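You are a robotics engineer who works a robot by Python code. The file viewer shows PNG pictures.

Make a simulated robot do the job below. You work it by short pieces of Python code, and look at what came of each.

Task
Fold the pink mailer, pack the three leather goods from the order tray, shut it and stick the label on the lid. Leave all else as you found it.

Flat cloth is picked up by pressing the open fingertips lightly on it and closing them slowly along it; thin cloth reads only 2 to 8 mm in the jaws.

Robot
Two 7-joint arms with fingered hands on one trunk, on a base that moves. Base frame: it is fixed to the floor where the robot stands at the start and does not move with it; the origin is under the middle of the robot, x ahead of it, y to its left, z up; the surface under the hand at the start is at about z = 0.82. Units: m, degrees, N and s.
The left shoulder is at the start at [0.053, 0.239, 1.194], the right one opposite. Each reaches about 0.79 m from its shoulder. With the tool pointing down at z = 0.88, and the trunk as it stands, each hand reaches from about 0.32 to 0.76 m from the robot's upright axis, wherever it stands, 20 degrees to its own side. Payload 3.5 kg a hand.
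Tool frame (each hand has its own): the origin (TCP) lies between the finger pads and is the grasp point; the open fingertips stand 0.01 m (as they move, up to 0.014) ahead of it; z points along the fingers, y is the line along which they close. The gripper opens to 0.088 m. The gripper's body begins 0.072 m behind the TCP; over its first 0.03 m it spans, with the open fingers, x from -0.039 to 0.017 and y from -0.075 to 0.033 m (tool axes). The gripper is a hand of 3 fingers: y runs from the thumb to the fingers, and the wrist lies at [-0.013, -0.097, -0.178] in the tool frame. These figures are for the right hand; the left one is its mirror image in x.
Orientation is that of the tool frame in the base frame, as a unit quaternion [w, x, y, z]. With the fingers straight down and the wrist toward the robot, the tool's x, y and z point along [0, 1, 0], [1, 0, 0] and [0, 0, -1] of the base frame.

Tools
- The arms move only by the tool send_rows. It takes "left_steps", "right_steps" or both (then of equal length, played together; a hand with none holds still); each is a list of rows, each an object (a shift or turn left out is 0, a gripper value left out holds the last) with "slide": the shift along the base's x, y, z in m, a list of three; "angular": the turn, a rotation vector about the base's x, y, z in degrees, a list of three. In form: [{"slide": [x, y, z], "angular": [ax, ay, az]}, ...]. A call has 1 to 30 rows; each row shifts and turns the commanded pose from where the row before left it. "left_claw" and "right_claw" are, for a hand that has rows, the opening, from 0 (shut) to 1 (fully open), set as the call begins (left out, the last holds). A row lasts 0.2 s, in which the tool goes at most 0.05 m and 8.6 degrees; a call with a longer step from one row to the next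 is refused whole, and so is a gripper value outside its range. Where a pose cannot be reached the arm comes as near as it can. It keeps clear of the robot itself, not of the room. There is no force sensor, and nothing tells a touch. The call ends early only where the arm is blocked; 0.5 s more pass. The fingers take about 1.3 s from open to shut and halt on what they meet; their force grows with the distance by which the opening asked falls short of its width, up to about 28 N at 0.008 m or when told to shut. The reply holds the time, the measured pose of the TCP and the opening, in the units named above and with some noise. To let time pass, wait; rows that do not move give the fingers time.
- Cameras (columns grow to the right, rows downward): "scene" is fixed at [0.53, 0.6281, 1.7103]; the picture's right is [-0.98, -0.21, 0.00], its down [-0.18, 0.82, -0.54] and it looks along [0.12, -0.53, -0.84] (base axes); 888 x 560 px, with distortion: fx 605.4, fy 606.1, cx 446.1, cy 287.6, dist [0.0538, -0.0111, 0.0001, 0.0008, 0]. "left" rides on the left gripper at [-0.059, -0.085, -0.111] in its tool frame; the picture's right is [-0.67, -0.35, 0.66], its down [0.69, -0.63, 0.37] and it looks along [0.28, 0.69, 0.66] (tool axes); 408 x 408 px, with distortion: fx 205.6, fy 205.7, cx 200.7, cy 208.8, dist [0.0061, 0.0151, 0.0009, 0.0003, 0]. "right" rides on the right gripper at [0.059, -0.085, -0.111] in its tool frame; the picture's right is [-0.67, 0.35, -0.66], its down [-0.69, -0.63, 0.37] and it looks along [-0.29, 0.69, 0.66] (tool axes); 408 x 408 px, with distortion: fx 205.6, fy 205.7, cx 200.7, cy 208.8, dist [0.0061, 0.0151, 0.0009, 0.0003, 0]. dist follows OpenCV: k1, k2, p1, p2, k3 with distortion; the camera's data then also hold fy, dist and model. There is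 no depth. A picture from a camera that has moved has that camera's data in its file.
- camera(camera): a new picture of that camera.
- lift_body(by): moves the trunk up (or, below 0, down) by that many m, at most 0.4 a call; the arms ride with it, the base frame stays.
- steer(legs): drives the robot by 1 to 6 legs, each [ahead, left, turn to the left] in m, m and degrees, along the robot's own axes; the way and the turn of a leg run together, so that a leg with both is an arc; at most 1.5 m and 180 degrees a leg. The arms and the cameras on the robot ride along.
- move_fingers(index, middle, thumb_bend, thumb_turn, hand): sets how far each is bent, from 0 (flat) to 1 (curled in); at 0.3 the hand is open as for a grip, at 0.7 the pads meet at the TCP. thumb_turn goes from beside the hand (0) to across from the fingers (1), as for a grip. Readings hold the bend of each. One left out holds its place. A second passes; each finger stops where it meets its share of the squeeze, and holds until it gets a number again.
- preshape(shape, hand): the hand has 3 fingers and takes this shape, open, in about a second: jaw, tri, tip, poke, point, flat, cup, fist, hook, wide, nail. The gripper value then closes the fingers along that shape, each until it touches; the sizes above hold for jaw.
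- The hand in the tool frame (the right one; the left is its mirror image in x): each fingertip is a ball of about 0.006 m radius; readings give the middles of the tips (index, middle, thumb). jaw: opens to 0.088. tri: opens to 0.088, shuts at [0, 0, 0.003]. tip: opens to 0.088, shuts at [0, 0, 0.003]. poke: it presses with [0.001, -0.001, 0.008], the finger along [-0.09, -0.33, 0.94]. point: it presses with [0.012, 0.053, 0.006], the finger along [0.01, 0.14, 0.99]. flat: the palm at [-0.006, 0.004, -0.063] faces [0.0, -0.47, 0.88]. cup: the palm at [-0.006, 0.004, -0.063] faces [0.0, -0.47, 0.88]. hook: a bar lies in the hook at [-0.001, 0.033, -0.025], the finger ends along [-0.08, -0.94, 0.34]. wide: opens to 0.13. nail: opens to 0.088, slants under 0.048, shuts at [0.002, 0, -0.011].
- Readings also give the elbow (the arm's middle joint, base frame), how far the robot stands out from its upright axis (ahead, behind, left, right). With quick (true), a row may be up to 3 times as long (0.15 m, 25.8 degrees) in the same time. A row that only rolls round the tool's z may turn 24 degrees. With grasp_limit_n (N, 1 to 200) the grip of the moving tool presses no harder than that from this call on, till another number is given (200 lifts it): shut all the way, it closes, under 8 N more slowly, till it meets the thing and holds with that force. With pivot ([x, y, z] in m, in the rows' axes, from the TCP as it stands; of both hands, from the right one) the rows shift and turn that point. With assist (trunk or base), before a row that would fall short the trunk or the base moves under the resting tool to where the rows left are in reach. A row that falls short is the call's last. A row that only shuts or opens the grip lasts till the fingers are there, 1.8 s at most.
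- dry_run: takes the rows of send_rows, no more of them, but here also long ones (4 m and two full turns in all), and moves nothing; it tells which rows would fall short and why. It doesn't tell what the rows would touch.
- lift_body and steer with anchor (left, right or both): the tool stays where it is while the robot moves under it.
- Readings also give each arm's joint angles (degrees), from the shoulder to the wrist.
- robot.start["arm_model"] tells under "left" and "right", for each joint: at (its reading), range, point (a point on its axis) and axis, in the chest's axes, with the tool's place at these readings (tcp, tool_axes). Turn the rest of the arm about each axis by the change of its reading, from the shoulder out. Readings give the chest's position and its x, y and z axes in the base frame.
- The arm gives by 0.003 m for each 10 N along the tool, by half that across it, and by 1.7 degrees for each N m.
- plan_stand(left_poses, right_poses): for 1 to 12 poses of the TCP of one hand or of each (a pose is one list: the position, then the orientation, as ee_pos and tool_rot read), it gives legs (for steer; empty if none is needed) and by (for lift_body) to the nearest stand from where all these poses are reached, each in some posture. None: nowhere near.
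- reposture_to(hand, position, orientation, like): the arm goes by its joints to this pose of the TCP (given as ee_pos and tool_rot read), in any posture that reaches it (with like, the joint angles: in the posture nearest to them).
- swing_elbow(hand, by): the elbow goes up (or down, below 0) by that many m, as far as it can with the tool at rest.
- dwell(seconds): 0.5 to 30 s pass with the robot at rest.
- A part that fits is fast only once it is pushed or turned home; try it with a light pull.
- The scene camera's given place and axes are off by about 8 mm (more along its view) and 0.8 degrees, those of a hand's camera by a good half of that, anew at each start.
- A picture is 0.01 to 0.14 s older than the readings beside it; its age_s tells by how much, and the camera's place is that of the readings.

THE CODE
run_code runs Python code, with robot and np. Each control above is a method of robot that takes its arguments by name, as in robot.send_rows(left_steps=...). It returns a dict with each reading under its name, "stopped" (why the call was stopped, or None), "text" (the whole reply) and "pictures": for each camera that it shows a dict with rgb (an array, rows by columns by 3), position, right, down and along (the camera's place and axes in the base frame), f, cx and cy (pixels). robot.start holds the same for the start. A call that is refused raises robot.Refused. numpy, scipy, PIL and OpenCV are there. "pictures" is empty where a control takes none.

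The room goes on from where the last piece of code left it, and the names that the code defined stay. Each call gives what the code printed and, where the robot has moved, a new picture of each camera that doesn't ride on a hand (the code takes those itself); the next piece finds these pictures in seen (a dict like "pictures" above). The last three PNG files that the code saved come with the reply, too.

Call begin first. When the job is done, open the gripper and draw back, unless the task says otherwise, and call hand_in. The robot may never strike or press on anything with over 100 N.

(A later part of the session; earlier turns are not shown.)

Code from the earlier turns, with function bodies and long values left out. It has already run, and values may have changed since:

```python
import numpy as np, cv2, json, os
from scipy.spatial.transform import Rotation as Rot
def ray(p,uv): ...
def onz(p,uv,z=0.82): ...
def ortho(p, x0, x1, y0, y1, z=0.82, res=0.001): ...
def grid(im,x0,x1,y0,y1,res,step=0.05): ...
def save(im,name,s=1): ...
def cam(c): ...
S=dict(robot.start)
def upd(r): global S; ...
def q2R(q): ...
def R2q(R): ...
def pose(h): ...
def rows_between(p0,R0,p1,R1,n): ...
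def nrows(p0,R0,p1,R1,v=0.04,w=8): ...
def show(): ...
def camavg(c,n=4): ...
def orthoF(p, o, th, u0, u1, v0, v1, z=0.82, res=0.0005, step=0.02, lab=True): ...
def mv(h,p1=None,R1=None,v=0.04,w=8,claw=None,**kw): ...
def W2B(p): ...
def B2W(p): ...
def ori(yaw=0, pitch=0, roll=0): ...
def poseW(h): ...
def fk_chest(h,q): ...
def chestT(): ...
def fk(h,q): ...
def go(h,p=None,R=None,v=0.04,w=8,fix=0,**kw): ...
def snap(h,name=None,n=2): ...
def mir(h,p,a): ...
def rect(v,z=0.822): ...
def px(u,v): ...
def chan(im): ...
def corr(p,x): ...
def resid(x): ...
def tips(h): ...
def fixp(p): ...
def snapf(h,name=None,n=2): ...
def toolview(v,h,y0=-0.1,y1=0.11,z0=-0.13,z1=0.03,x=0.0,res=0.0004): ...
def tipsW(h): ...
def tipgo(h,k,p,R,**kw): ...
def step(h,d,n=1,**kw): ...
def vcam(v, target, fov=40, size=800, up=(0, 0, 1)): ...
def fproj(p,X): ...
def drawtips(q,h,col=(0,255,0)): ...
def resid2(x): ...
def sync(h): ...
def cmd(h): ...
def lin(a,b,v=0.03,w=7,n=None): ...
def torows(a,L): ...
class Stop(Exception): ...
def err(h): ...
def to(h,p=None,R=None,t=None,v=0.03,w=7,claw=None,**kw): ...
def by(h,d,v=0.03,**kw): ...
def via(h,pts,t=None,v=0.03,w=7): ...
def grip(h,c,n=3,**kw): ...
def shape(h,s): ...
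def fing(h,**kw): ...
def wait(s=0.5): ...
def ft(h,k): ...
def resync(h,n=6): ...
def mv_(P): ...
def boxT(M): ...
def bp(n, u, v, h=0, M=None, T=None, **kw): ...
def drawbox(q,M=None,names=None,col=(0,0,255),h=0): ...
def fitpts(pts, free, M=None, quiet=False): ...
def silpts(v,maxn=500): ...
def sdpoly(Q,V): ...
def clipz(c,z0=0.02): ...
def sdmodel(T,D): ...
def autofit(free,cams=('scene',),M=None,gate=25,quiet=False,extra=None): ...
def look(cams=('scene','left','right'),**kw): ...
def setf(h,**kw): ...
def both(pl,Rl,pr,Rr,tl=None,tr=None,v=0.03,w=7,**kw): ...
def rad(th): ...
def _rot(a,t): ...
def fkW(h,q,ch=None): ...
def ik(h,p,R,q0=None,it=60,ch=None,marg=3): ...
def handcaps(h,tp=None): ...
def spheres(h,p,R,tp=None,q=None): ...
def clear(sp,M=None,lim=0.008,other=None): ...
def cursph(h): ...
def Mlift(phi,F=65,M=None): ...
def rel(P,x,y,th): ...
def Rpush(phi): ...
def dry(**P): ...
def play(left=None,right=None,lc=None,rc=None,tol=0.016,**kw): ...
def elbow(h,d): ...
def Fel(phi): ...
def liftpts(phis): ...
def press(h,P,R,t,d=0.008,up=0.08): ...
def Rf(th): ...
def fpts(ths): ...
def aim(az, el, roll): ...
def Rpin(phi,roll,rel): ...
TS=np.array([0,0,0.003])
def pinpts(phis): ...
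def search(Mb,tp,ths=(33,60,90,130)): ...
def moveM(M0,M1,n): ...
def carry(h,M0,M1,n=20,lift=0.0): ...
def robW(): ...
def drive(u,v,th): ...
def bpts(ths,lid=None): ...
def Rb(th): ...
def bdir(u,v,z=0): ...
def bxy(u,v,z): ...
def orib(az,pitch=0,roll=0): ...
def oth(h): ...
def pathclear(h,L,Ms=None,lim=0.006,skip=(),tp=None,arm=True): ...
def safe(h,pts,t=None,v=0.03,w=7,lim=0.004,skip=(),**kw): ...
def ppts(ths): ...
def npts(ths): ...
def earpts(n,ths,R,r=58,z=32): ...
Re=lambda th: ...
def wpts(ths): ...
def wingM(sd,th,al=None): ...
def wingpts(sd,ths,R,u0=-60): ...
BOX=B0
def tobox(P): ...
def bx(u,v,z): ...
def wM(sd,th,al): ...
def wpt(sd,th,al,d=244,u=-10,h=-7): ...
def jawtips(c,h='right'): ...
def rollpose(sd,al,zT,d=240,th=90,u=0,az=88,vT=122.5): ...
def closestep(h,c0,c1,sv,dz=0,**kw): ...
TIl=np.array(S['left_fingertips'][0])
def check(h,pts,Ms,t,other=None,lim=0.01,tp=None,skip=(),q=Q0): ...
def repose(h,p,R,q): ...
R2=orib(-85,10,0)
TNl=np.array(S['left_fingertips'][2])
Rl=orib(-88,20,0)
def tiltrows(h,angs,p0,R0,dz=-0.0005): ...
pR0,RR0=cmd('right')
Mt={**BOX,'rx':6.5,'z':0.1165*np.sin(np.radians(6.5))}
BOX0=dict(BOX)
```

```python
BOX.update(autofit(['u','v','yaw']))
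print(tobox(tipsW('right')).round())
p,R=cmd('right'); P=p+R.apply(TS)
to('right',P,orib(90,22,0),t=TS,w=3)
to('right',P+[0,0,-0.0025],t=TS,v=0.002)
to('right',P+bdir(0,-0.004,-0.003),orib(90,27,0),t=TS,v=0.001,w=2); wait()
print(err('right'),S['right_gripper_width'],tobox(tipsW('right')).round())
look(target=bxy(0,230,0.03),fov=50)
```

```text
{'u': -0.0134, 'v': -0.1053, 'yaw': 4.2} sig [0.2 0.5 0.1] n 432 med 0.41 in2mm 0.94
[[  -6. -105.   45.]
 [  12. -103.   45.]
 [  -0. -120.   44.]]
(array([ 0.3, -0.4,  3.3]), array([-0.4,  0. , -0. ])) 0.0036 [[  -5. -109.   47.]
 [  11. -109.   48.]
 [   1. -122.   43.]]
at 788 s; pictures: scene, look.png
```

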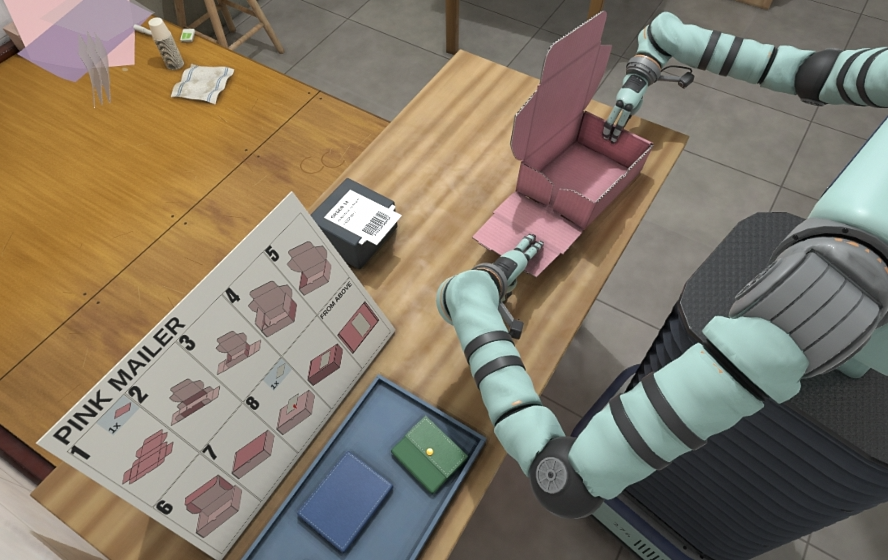

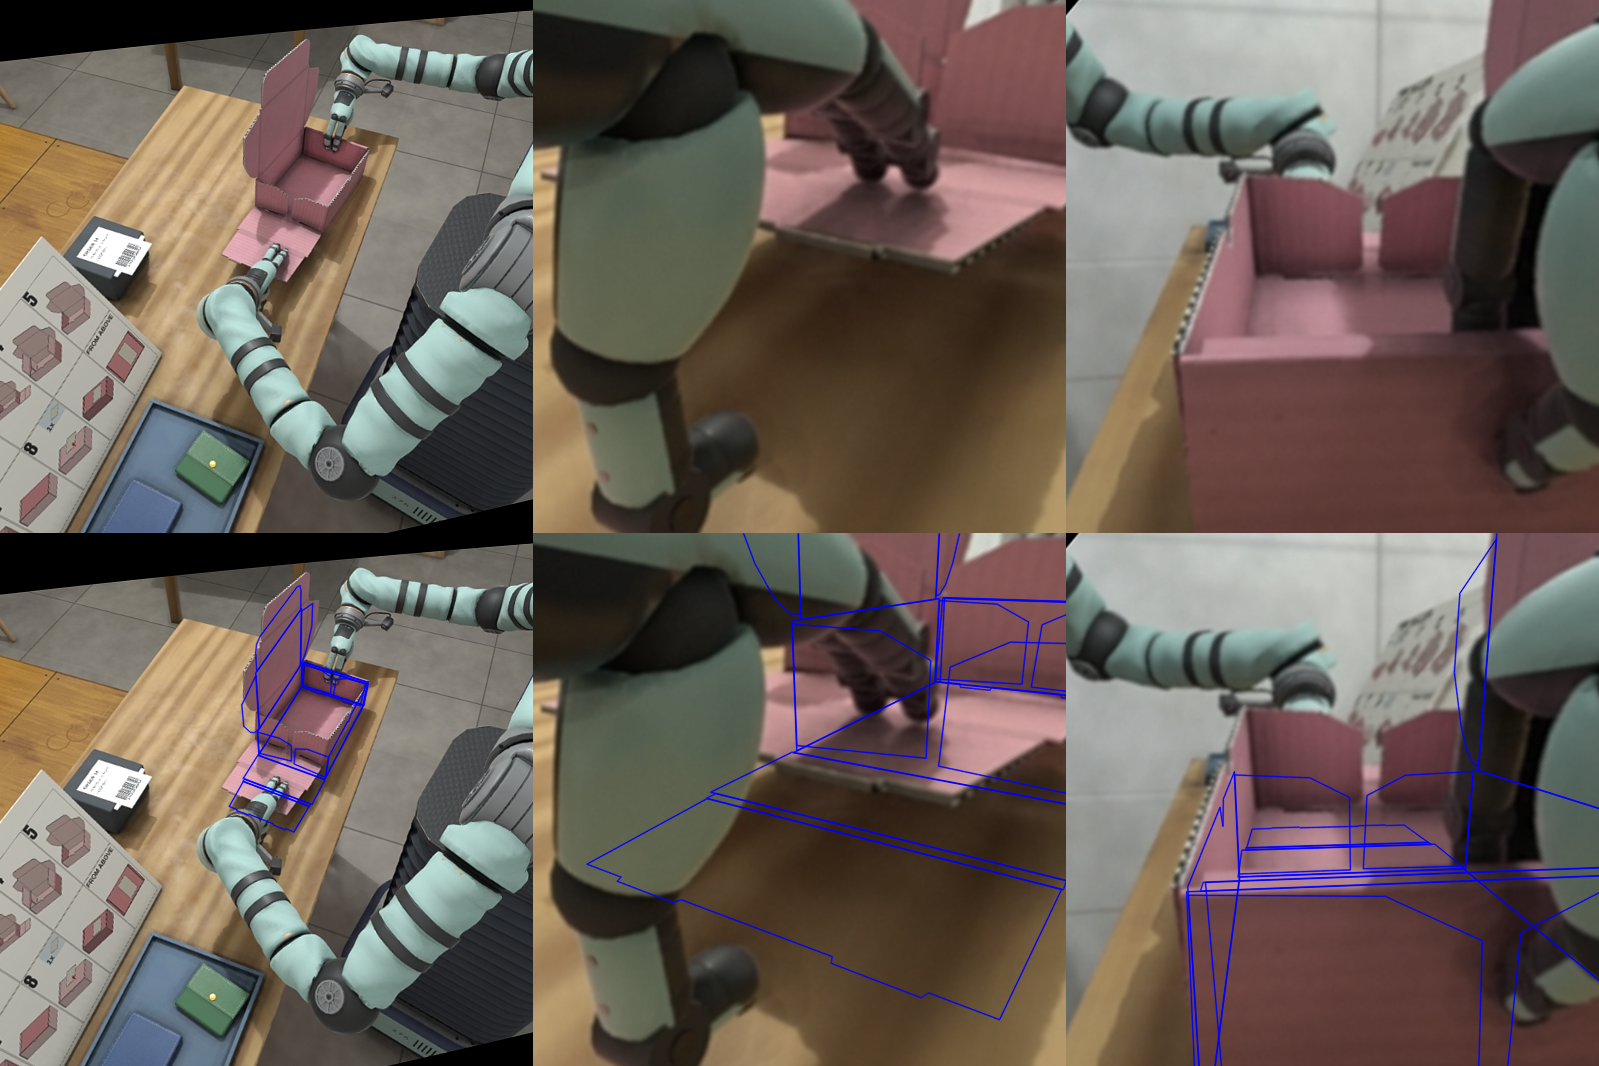

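```python
BOX0=dict(BOX)
Mt={**BOX,'rx':9,'z':0.1165*np.sin(np.radians(9)),'yaw':0,'u':-0.006}
for i in range(2):
    Mt.update(autofit(['u','v','yaw','rx','z'],M=Mt,cams=('scene',)))
BOX.update(Mt)
look(target=bxy(0,230,0.03),fov=50,new=False)
print([bp('IL',u,256.5,0).round(4) for u in(-70,0,70)],tipsW('left'))
```

```text
{'u': -0.009, 'v': -0.1038, 'yaw': 2.0, 'rx': 9.5, 'z': 0.0199} sig [1.2 2.4 0.1 0.2 1.9] n 406 med 0.46 in2mm 0.87
{'u': -0.009, 'v': -0.1038, 'yaw': 2.0, 'rx': 9.5, 'z': 0.0199} sig [1.2 2.4 0.1 0.2 1.9] n 406 med 0.46 in2mm 0.87
[array([-0.0878,  0.1464,  0.0632]), array([-0.0178,  0.1489,  0.0632]), array([0.0521, 0.1513, 0.0632])] [[-0.0528  0.0937  0.0571]
 [-0.0324  0.0893  0.0538]
 [-0.0581  0.189   0.0217]]
at 788 s; pictures: look.png
```

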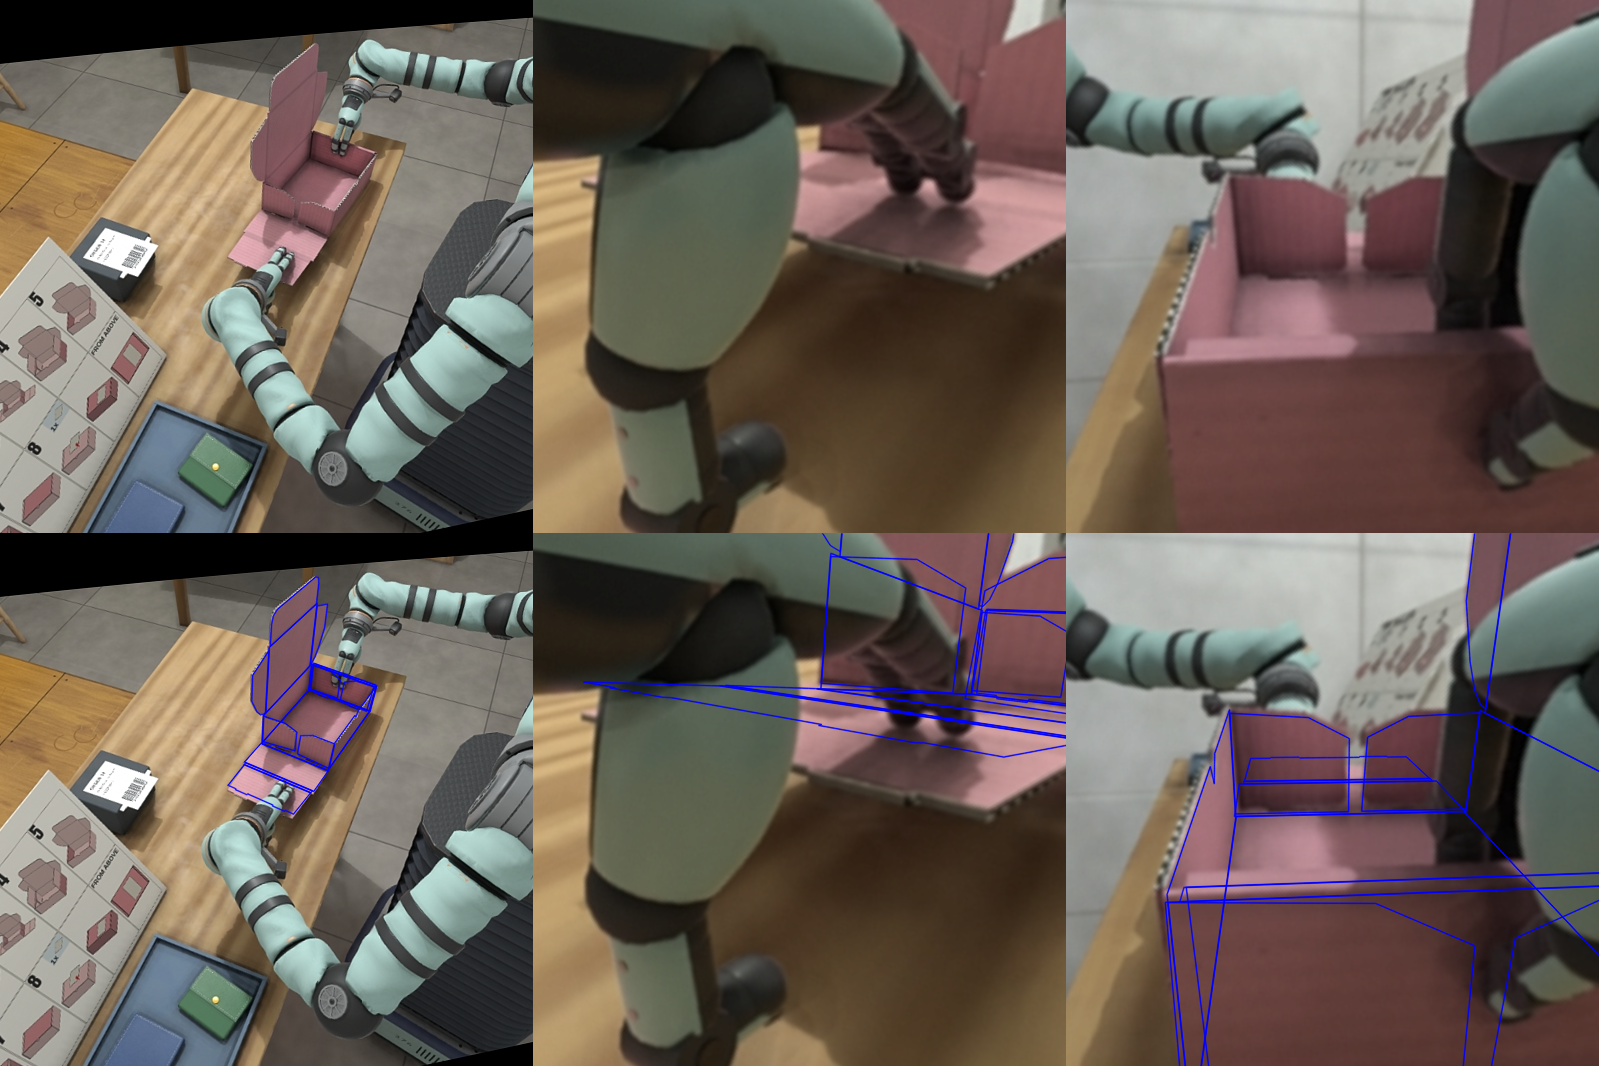

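```python
Rl=orib(-88,18,0)
to('left',np.array([-0.056,0.185,0.034]),t=TNl,v=0.005)
to('left',np.array([-0.030,0.139,0.036]),Rl,t=TNl,v=0.008)
look(target=np.array([-0.02,0.13,0.04]),fov=50)
```

```text
at 791 s; pictures: scene, look.png
```

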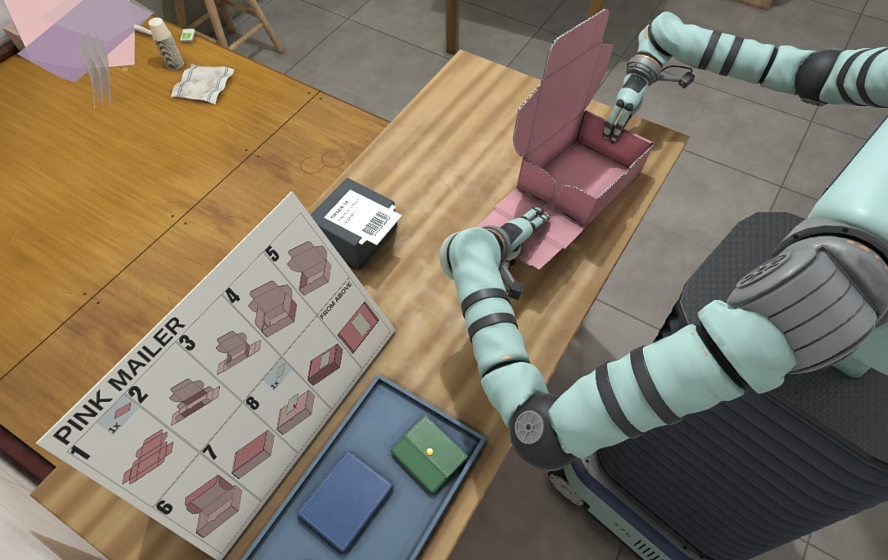

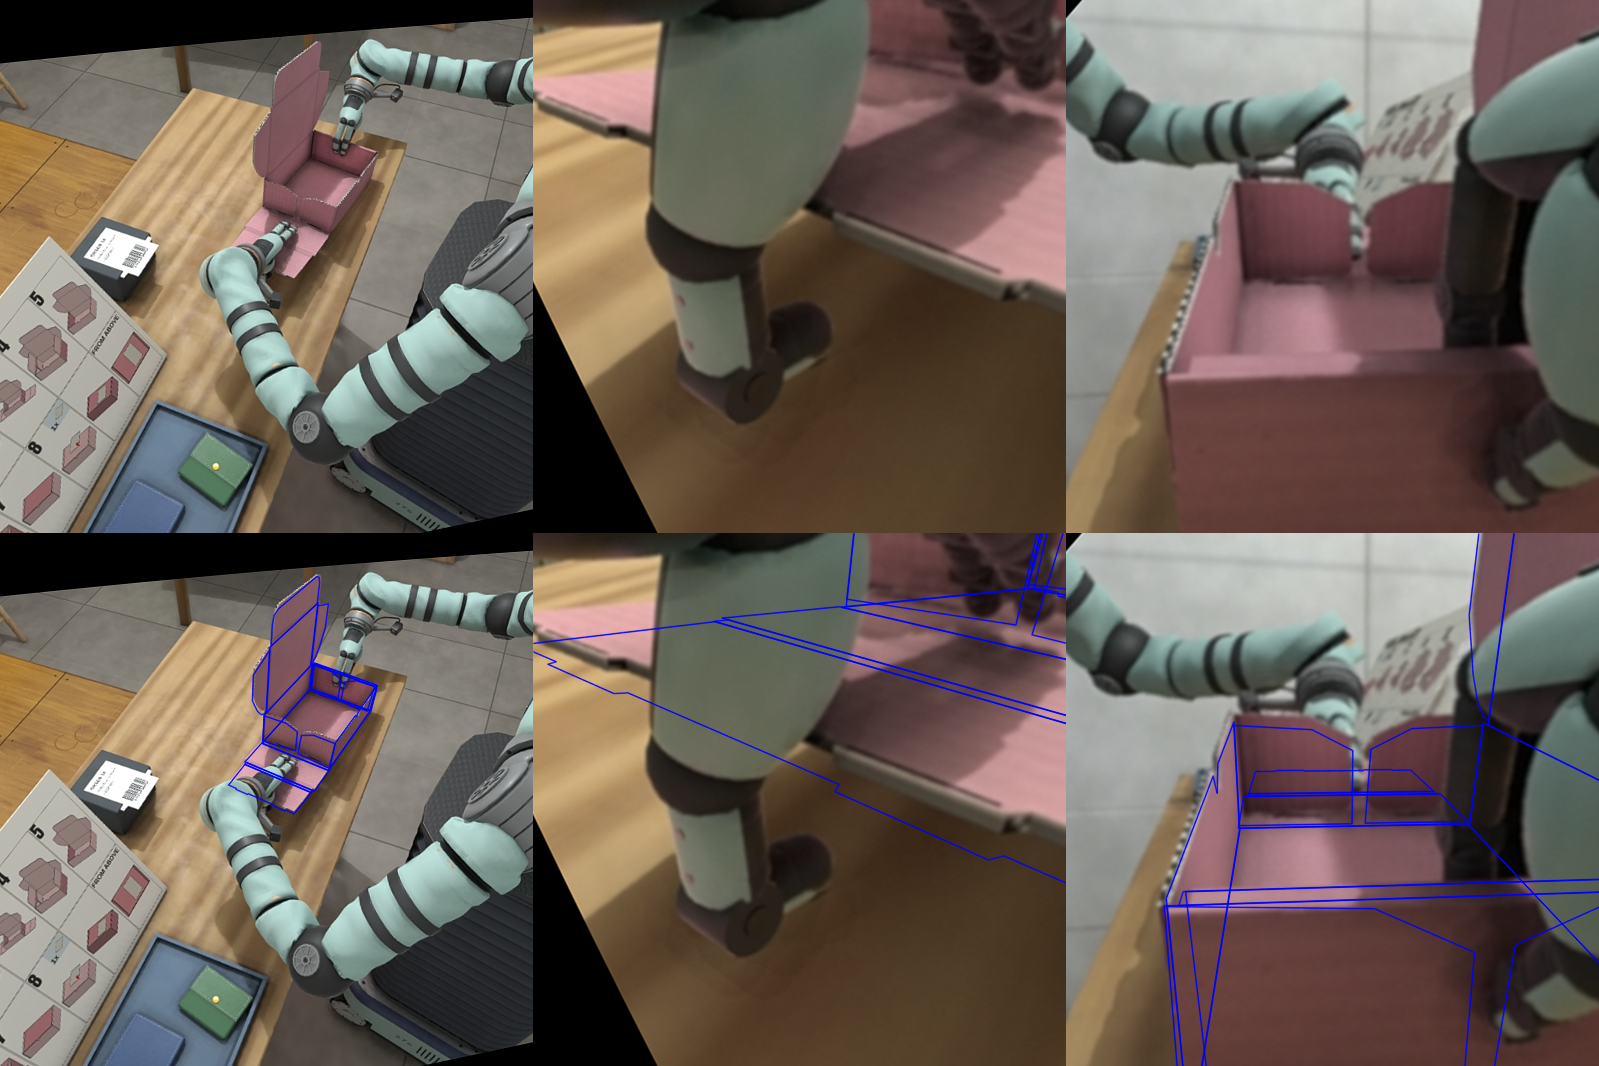

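```python
to('left',np.array([-0.028,0.142,0.036]),t=TNl,v=0.004)
p,R=cmd('right'); P=p+R.apply(TS)
Rr=Rot.from_rotvec(bdir(1,0,0)*np.radians(-12))*R
to('right',P+bdir(0,0.003,0.001),Rr,t=TS,v=0.001,w=1.5); wait()
look(target=np.array([-0.02,0.13,0.04]),fov=50)
```

```text
at 794 s; pictures: scene, look.png
```

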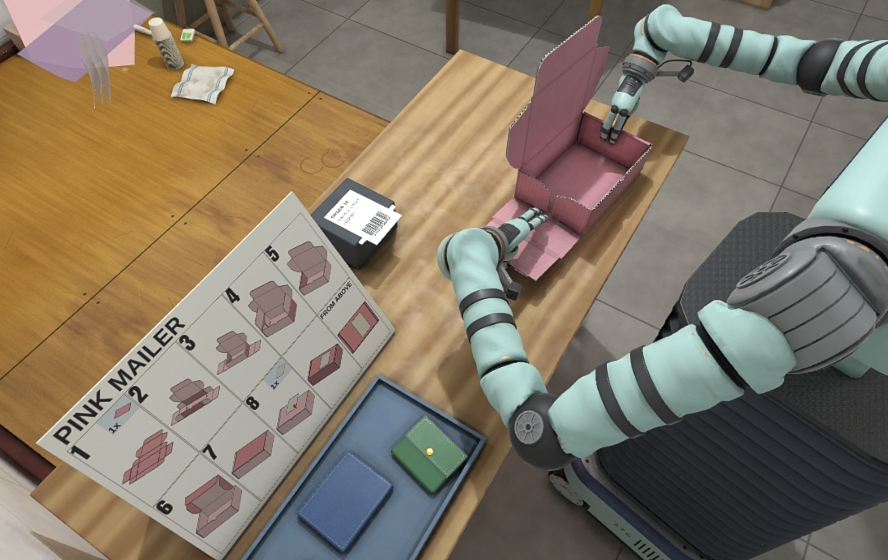

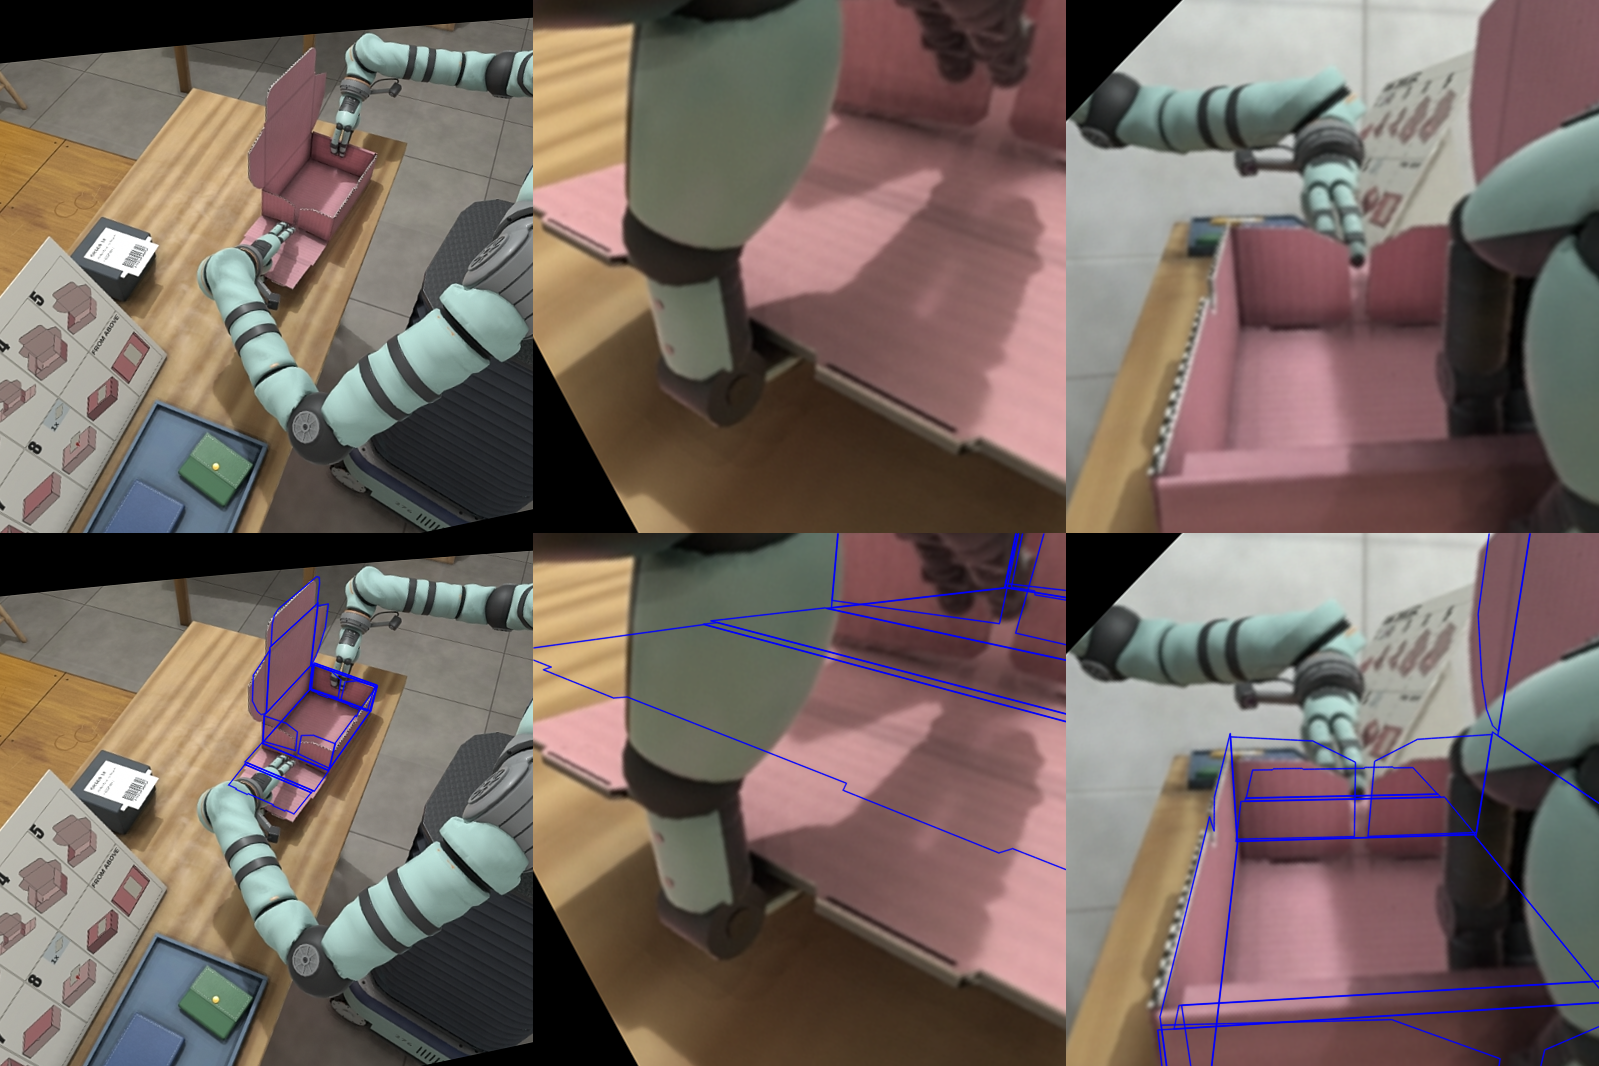

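```python
by('right',[0,0,0.002],v=0.002)
grip('right',0.45,n=4)
to('left',np.array([-0.028,0.140,0.023]),t=TNl,v=0.003)
by('right',[0,0,0.09])
Mt={**BOX,'rx':4.5,'z':0.1165*np.sin(np.radians(4.5))}
Mt.update(autofit(['u','v','yaw','rx'],M=Mt)); BOX.update(Mt)
safe('right',[(bx(-5,-60,160),orib(75,2,0))],t=np.array([0,0.03,0]))
print(setf('right',index=0.22,middle=0.18,thumb_bend=1.0,thumb_turn=0.3))
TPr=np.array(S['right_fingertips'])[:2].mean(0)
look(target=np.array([-0.02,0.13,0.04]),fov=50)
```

```text
{'u': -0.0069, 'v': -0.1066, 'yaw': 1.9, 'rx': 5.8} sig [0.2 0.8 0.1 0.2] n 371 med 0.43 in2mm 0.92
([0.22, 0.18, 1.0, 0.27], [[0.0058, 0.059, -0.0019], [-0.0097, 0.0658, -0.0009], [0.0287, 0.0317, -0.0369]])
at 803 s; pictures: scene, look.png
```

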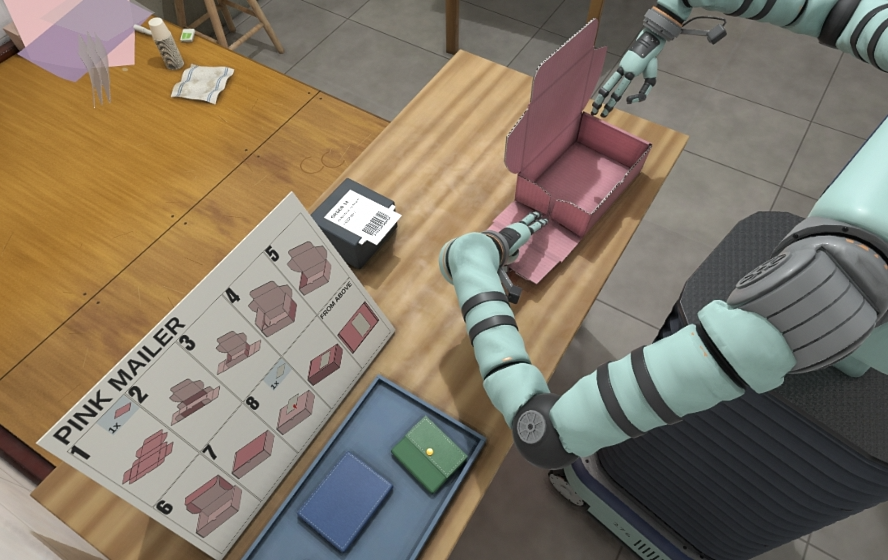

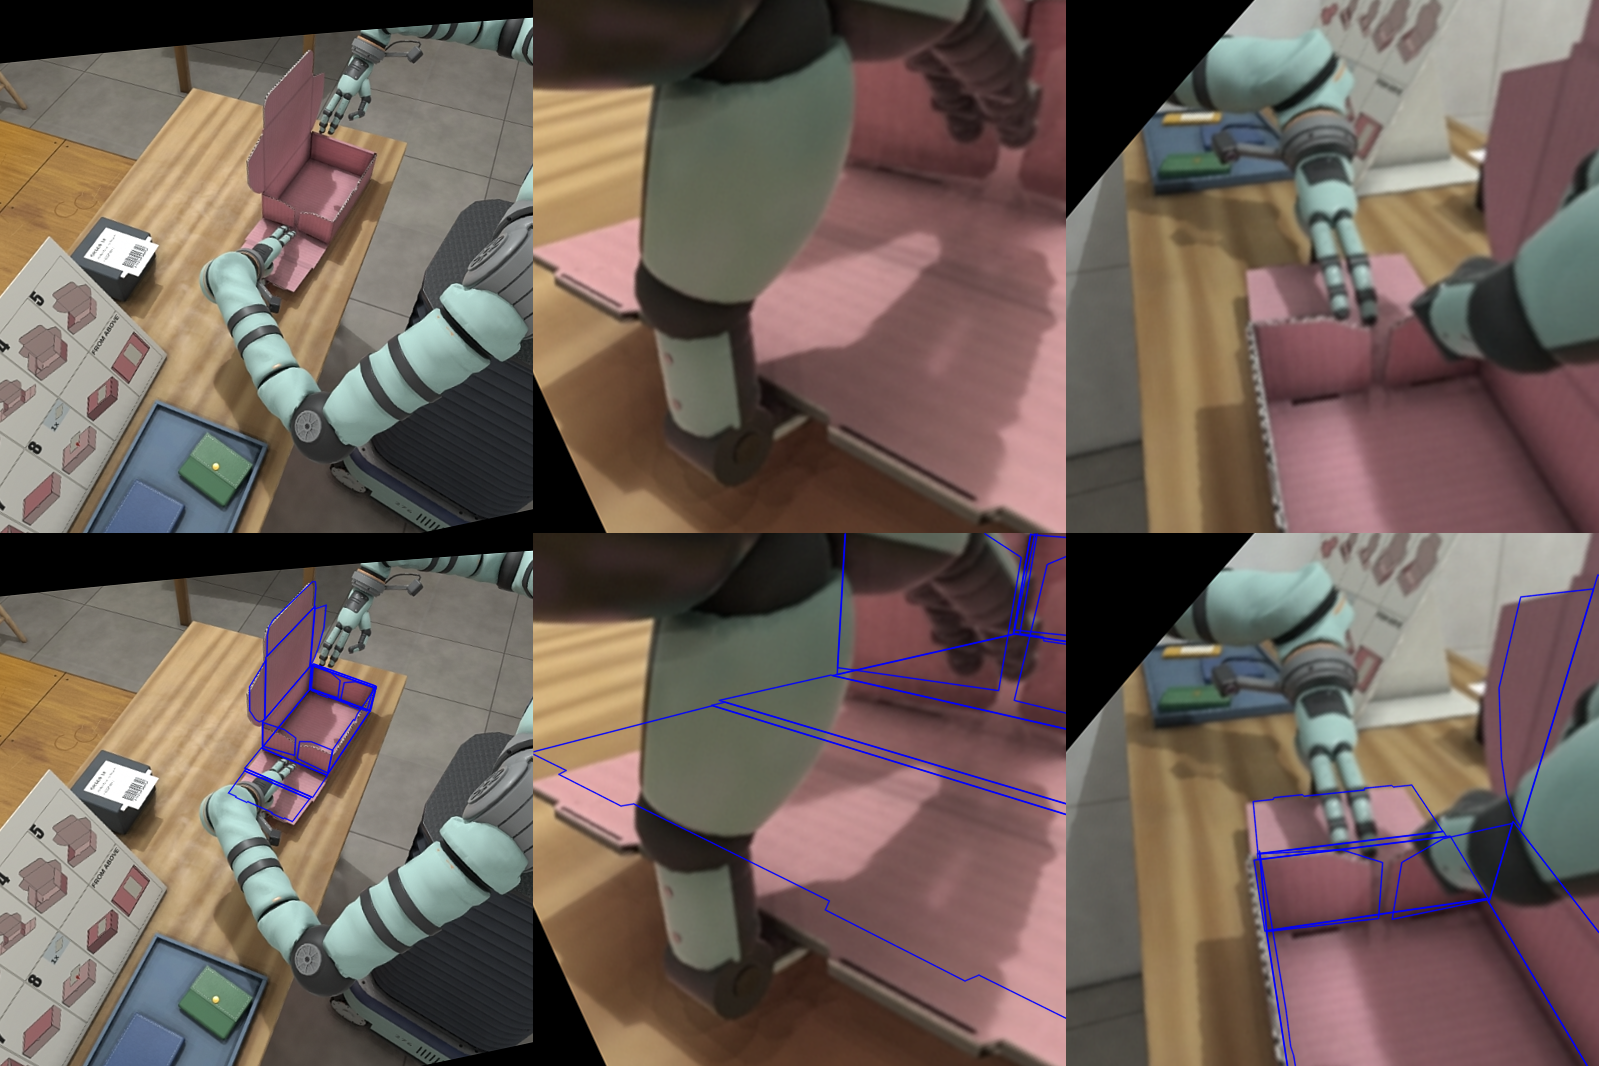

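```python
Rp=orib(75,2,0)
safe('right',[(bx(-5,15,150),Rp),(bx(-5,15,30),Rp)],t=TPr)
p,R=cmd('left')
both(p+R.apply(TNl)+[0,-0.003,0],None,bx(-5,15,-2),None,tl=TNl,tr=TPr,v=0.004); wait()
print(err('right'),tobox(tipsW('right')).round())
BOX.update(rx=0,z=0); BOX.update(wM('L',11,2))
BOX.update(autofit(['u','v','yaw','B']))
print(tobox(tipsW('left')).round())
look(target=np.array([-0.02,0.10,0.04]),fov=50)
```

```text
(array([0.1, 1.9, 8.5]), array([ 1.7, -0.8, -0.1])) [[-14.  12.   6.]
 [  4.  18.   7.]
 [-44.  -7.  42.]]
{'u': -0.0053, 'v': -0.1144, 'yaw': 1.6, 'B': 87.7} sig [0.5 1.2 0.1 0.2] n 386 med 1.84 in2mm 0.51
[[-20. 157.  54.]
 [ -4. 152.  49.]
 [-16. 255.  22.]]
at 808 s; pictures: scene, look.png
```

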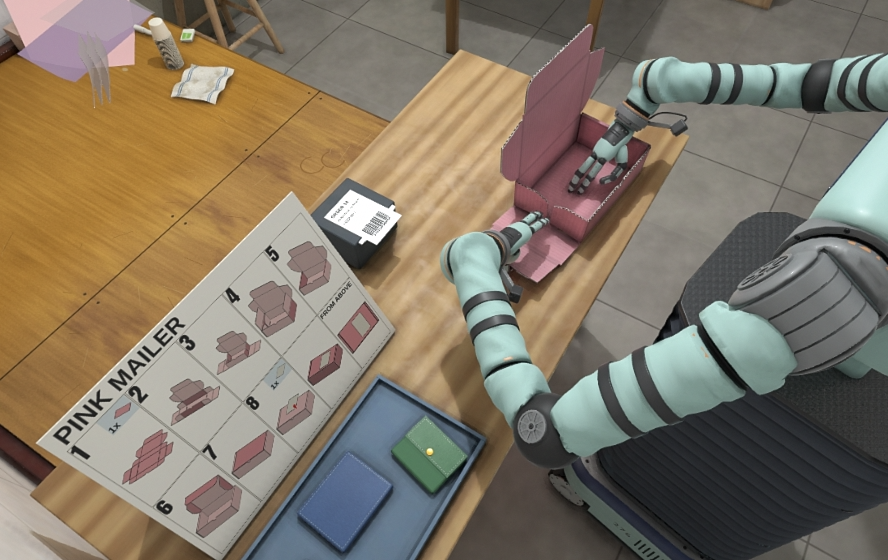

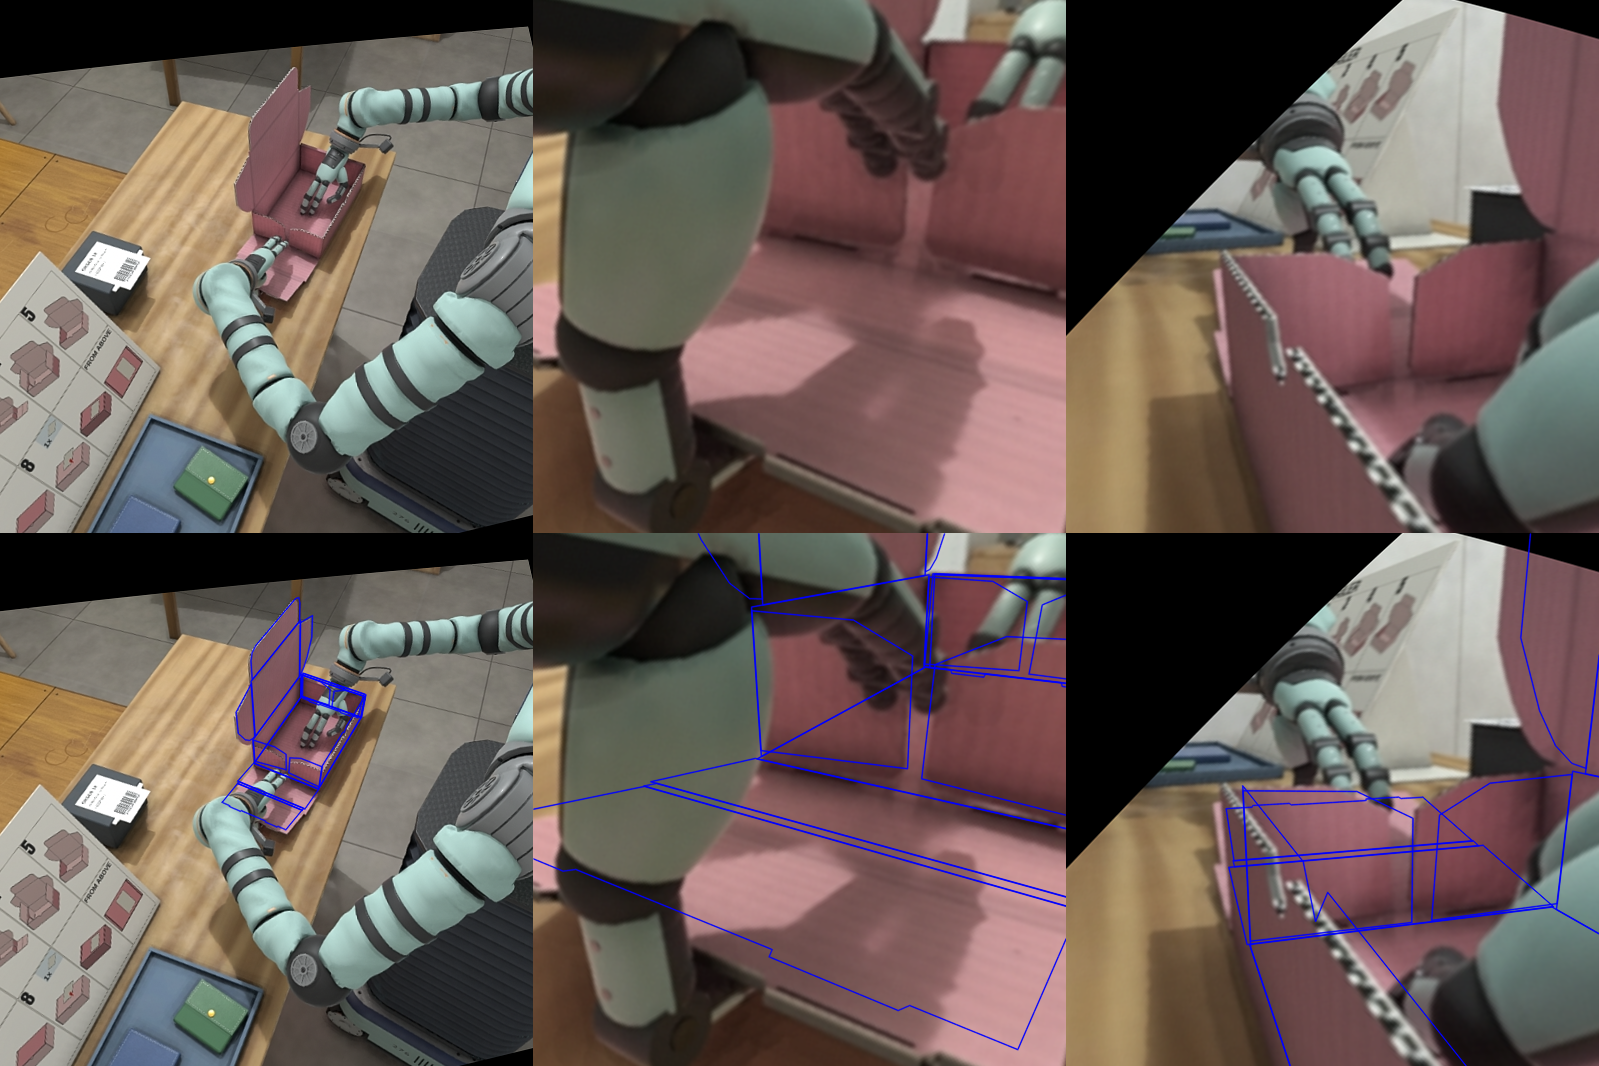

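```python
for i in range(2): BOX.update(autofit(['u','v','yaw','B']))
print(tobox(tipsW('left')).round())
look(target=np.array([-0.02,0.10,0.04]),fov=50,new=False)
```

```text
{'u': -0.0092, 'v': -0.1037, 'yaw': 2.4, 'B': 87.6} sig [0.4 0.5 0.1 0.1] n 336 med 0.44 in2mm 0.92
{'u': -0.0092, 'v': -0.1037, 'yaw': 2.4, 'B': 87.6} sig [0.4 0.5 0.1 0.1] n 336 med 0.44 in2mm 0.92
[[-15. 147.  54.]
 [  2. 142.  49.]
 [ -9. 244.  22.]]
at 808 s; pictures: look.png
```

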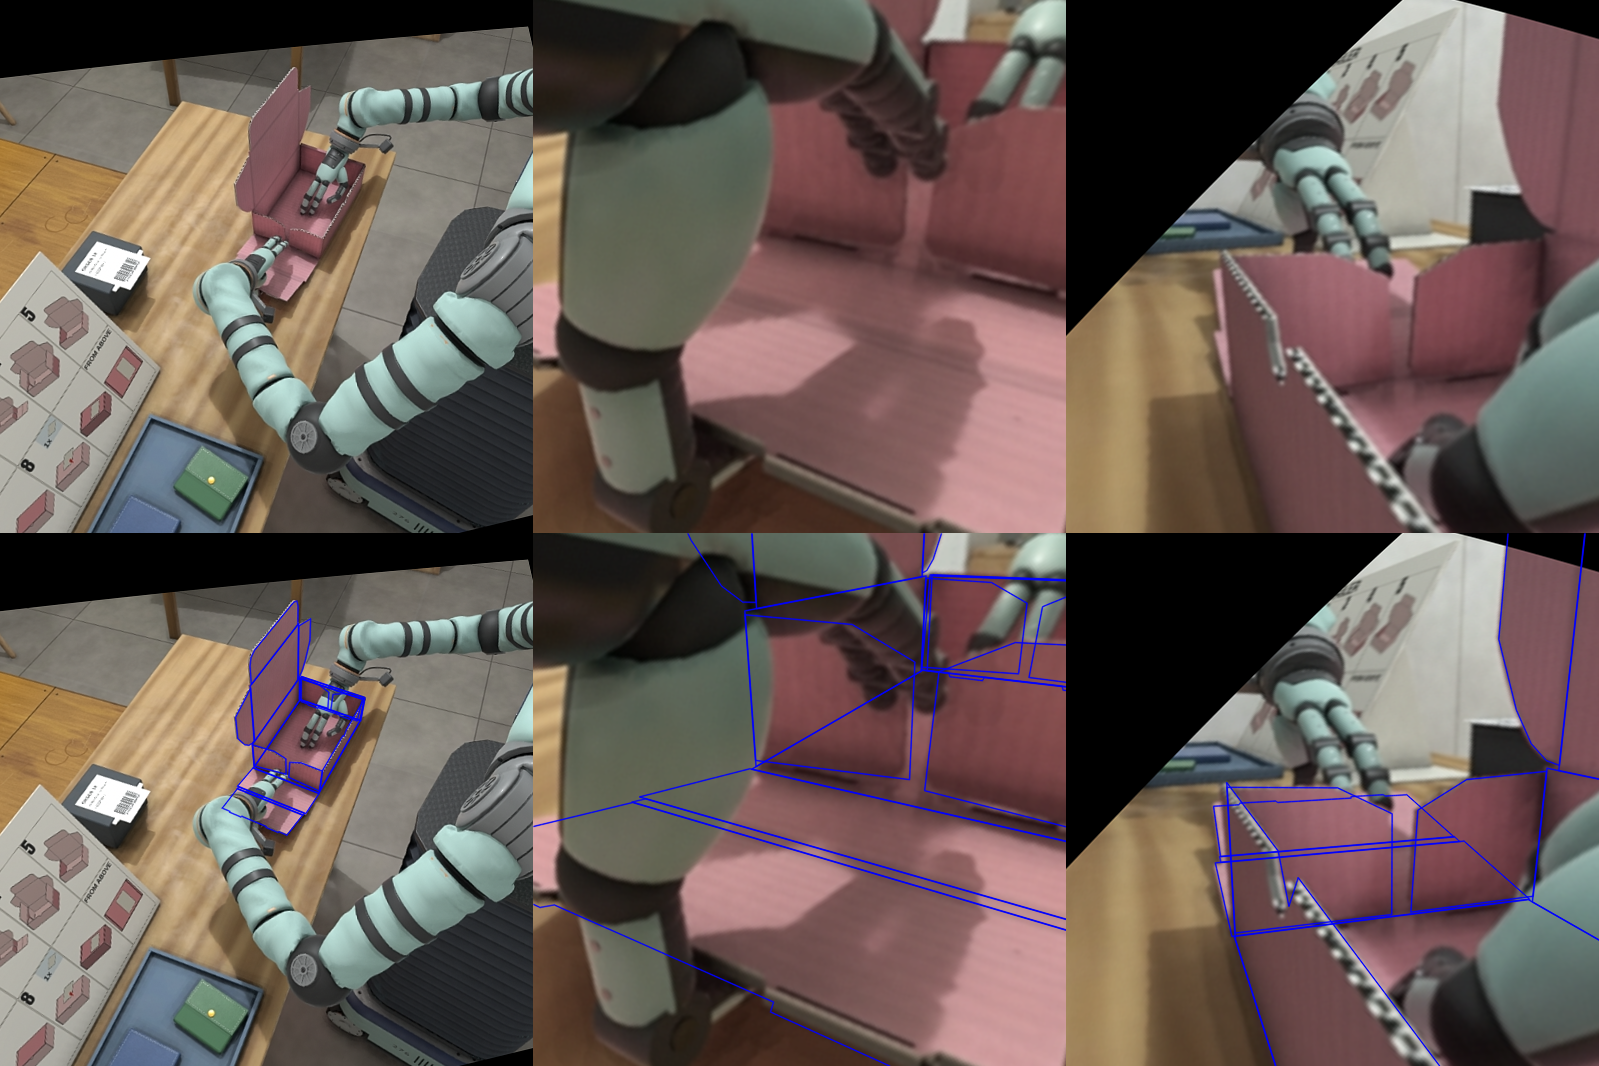

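```python
Rl=orib(-88,17,0)
seq=[(15,5),(22,8),(30,12),(40,17),(48,20),(55,21),(62,23),(70,25),(78,27),(85,29),(90,33),(90,45),(90,58)]
pts=[(wpt('L',*a,d=np.interp(a[0],[15,45],[248,244]),u=-9),Rl) for a in seq]
check('left',pts,[wM('L',*a) for a in seq],TNl,other=cursph('right'),lim=0.02,skip=('thumb2','thumb1','thumb0'),q=None)
safe('left',pts[:7],t=TNl,v=0.007,skip=('SL','IL','sL'))
wait()
print(err('right'),err('left'),tobox(tipsW('left')).round())
BOX.update(wM('L',60,26))
look(target=bx(0,130,60),fov=55)
```

```text
[-0.026  0.109  0.032] [ 28.  48. -31.  97. 117. -69. -43.] 0.0 {}
[-0.026  0.102  0.05 ] [ 30.  49. -32.  99. 116. -69. -39.] 0.0 {}
[-0.025  0.091  0.07 ] [ 32.  49. -32. 101. 116. -69. -35.] 0.0 {}
[-0.024  0.072  0.09 ] [ 35.  49. -33. 103. 114. -69. -30.] 0.0 {}
[-0.024  0.056  0.103] [ 38.  48. -35. 105. 112. -68. -26.] 0.0 {}
[-0.023  0.042  0.112] [ 40.  47. -36. 105. 111. -68. -23.] 0.0 {}
[-0.022  0.026  0.119] [ 42.  45. -37. 105. 109. -68. -20.] 0.0 {}
[-0.022  0.007  0.124] [ 44.  43. -38. 105. 107. -67. -17.] 0.0 {}
[-0.021 -0.013  0.126] [ 46.  41. -40. 104. 104. -67. -15.] 0.0 {}
[-0.02  -0.03   0.126] [ 48.  38. -41. 103. 102. -66. -13.] 0.0 {}
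[-0.019 -0.045  0.123] [ 49.  36. -42. 101. 100. -66. -13.] 0.0 {}
[-0.019 -0.055  0.117] [ 49.  34. -43. 100.  99. -65. -13.] 0.0 {}
[-0.019 -0.065  0.108] [ 49.  33. -44.  98.  97. -64. -13.] 0.0 {}
(array([0.8, 1.7, 6.1]), array([ 1.1, -0.5, -0.1])) (array([-0.4,  1.1, -1.5]), array([-0.2,  0.1, -0.2])) [[-15.  65. 150.]
 [  2.  60. 145.]
 [ -9. 164. 119.]]
at 813 s; pictures: scene, look.png
```

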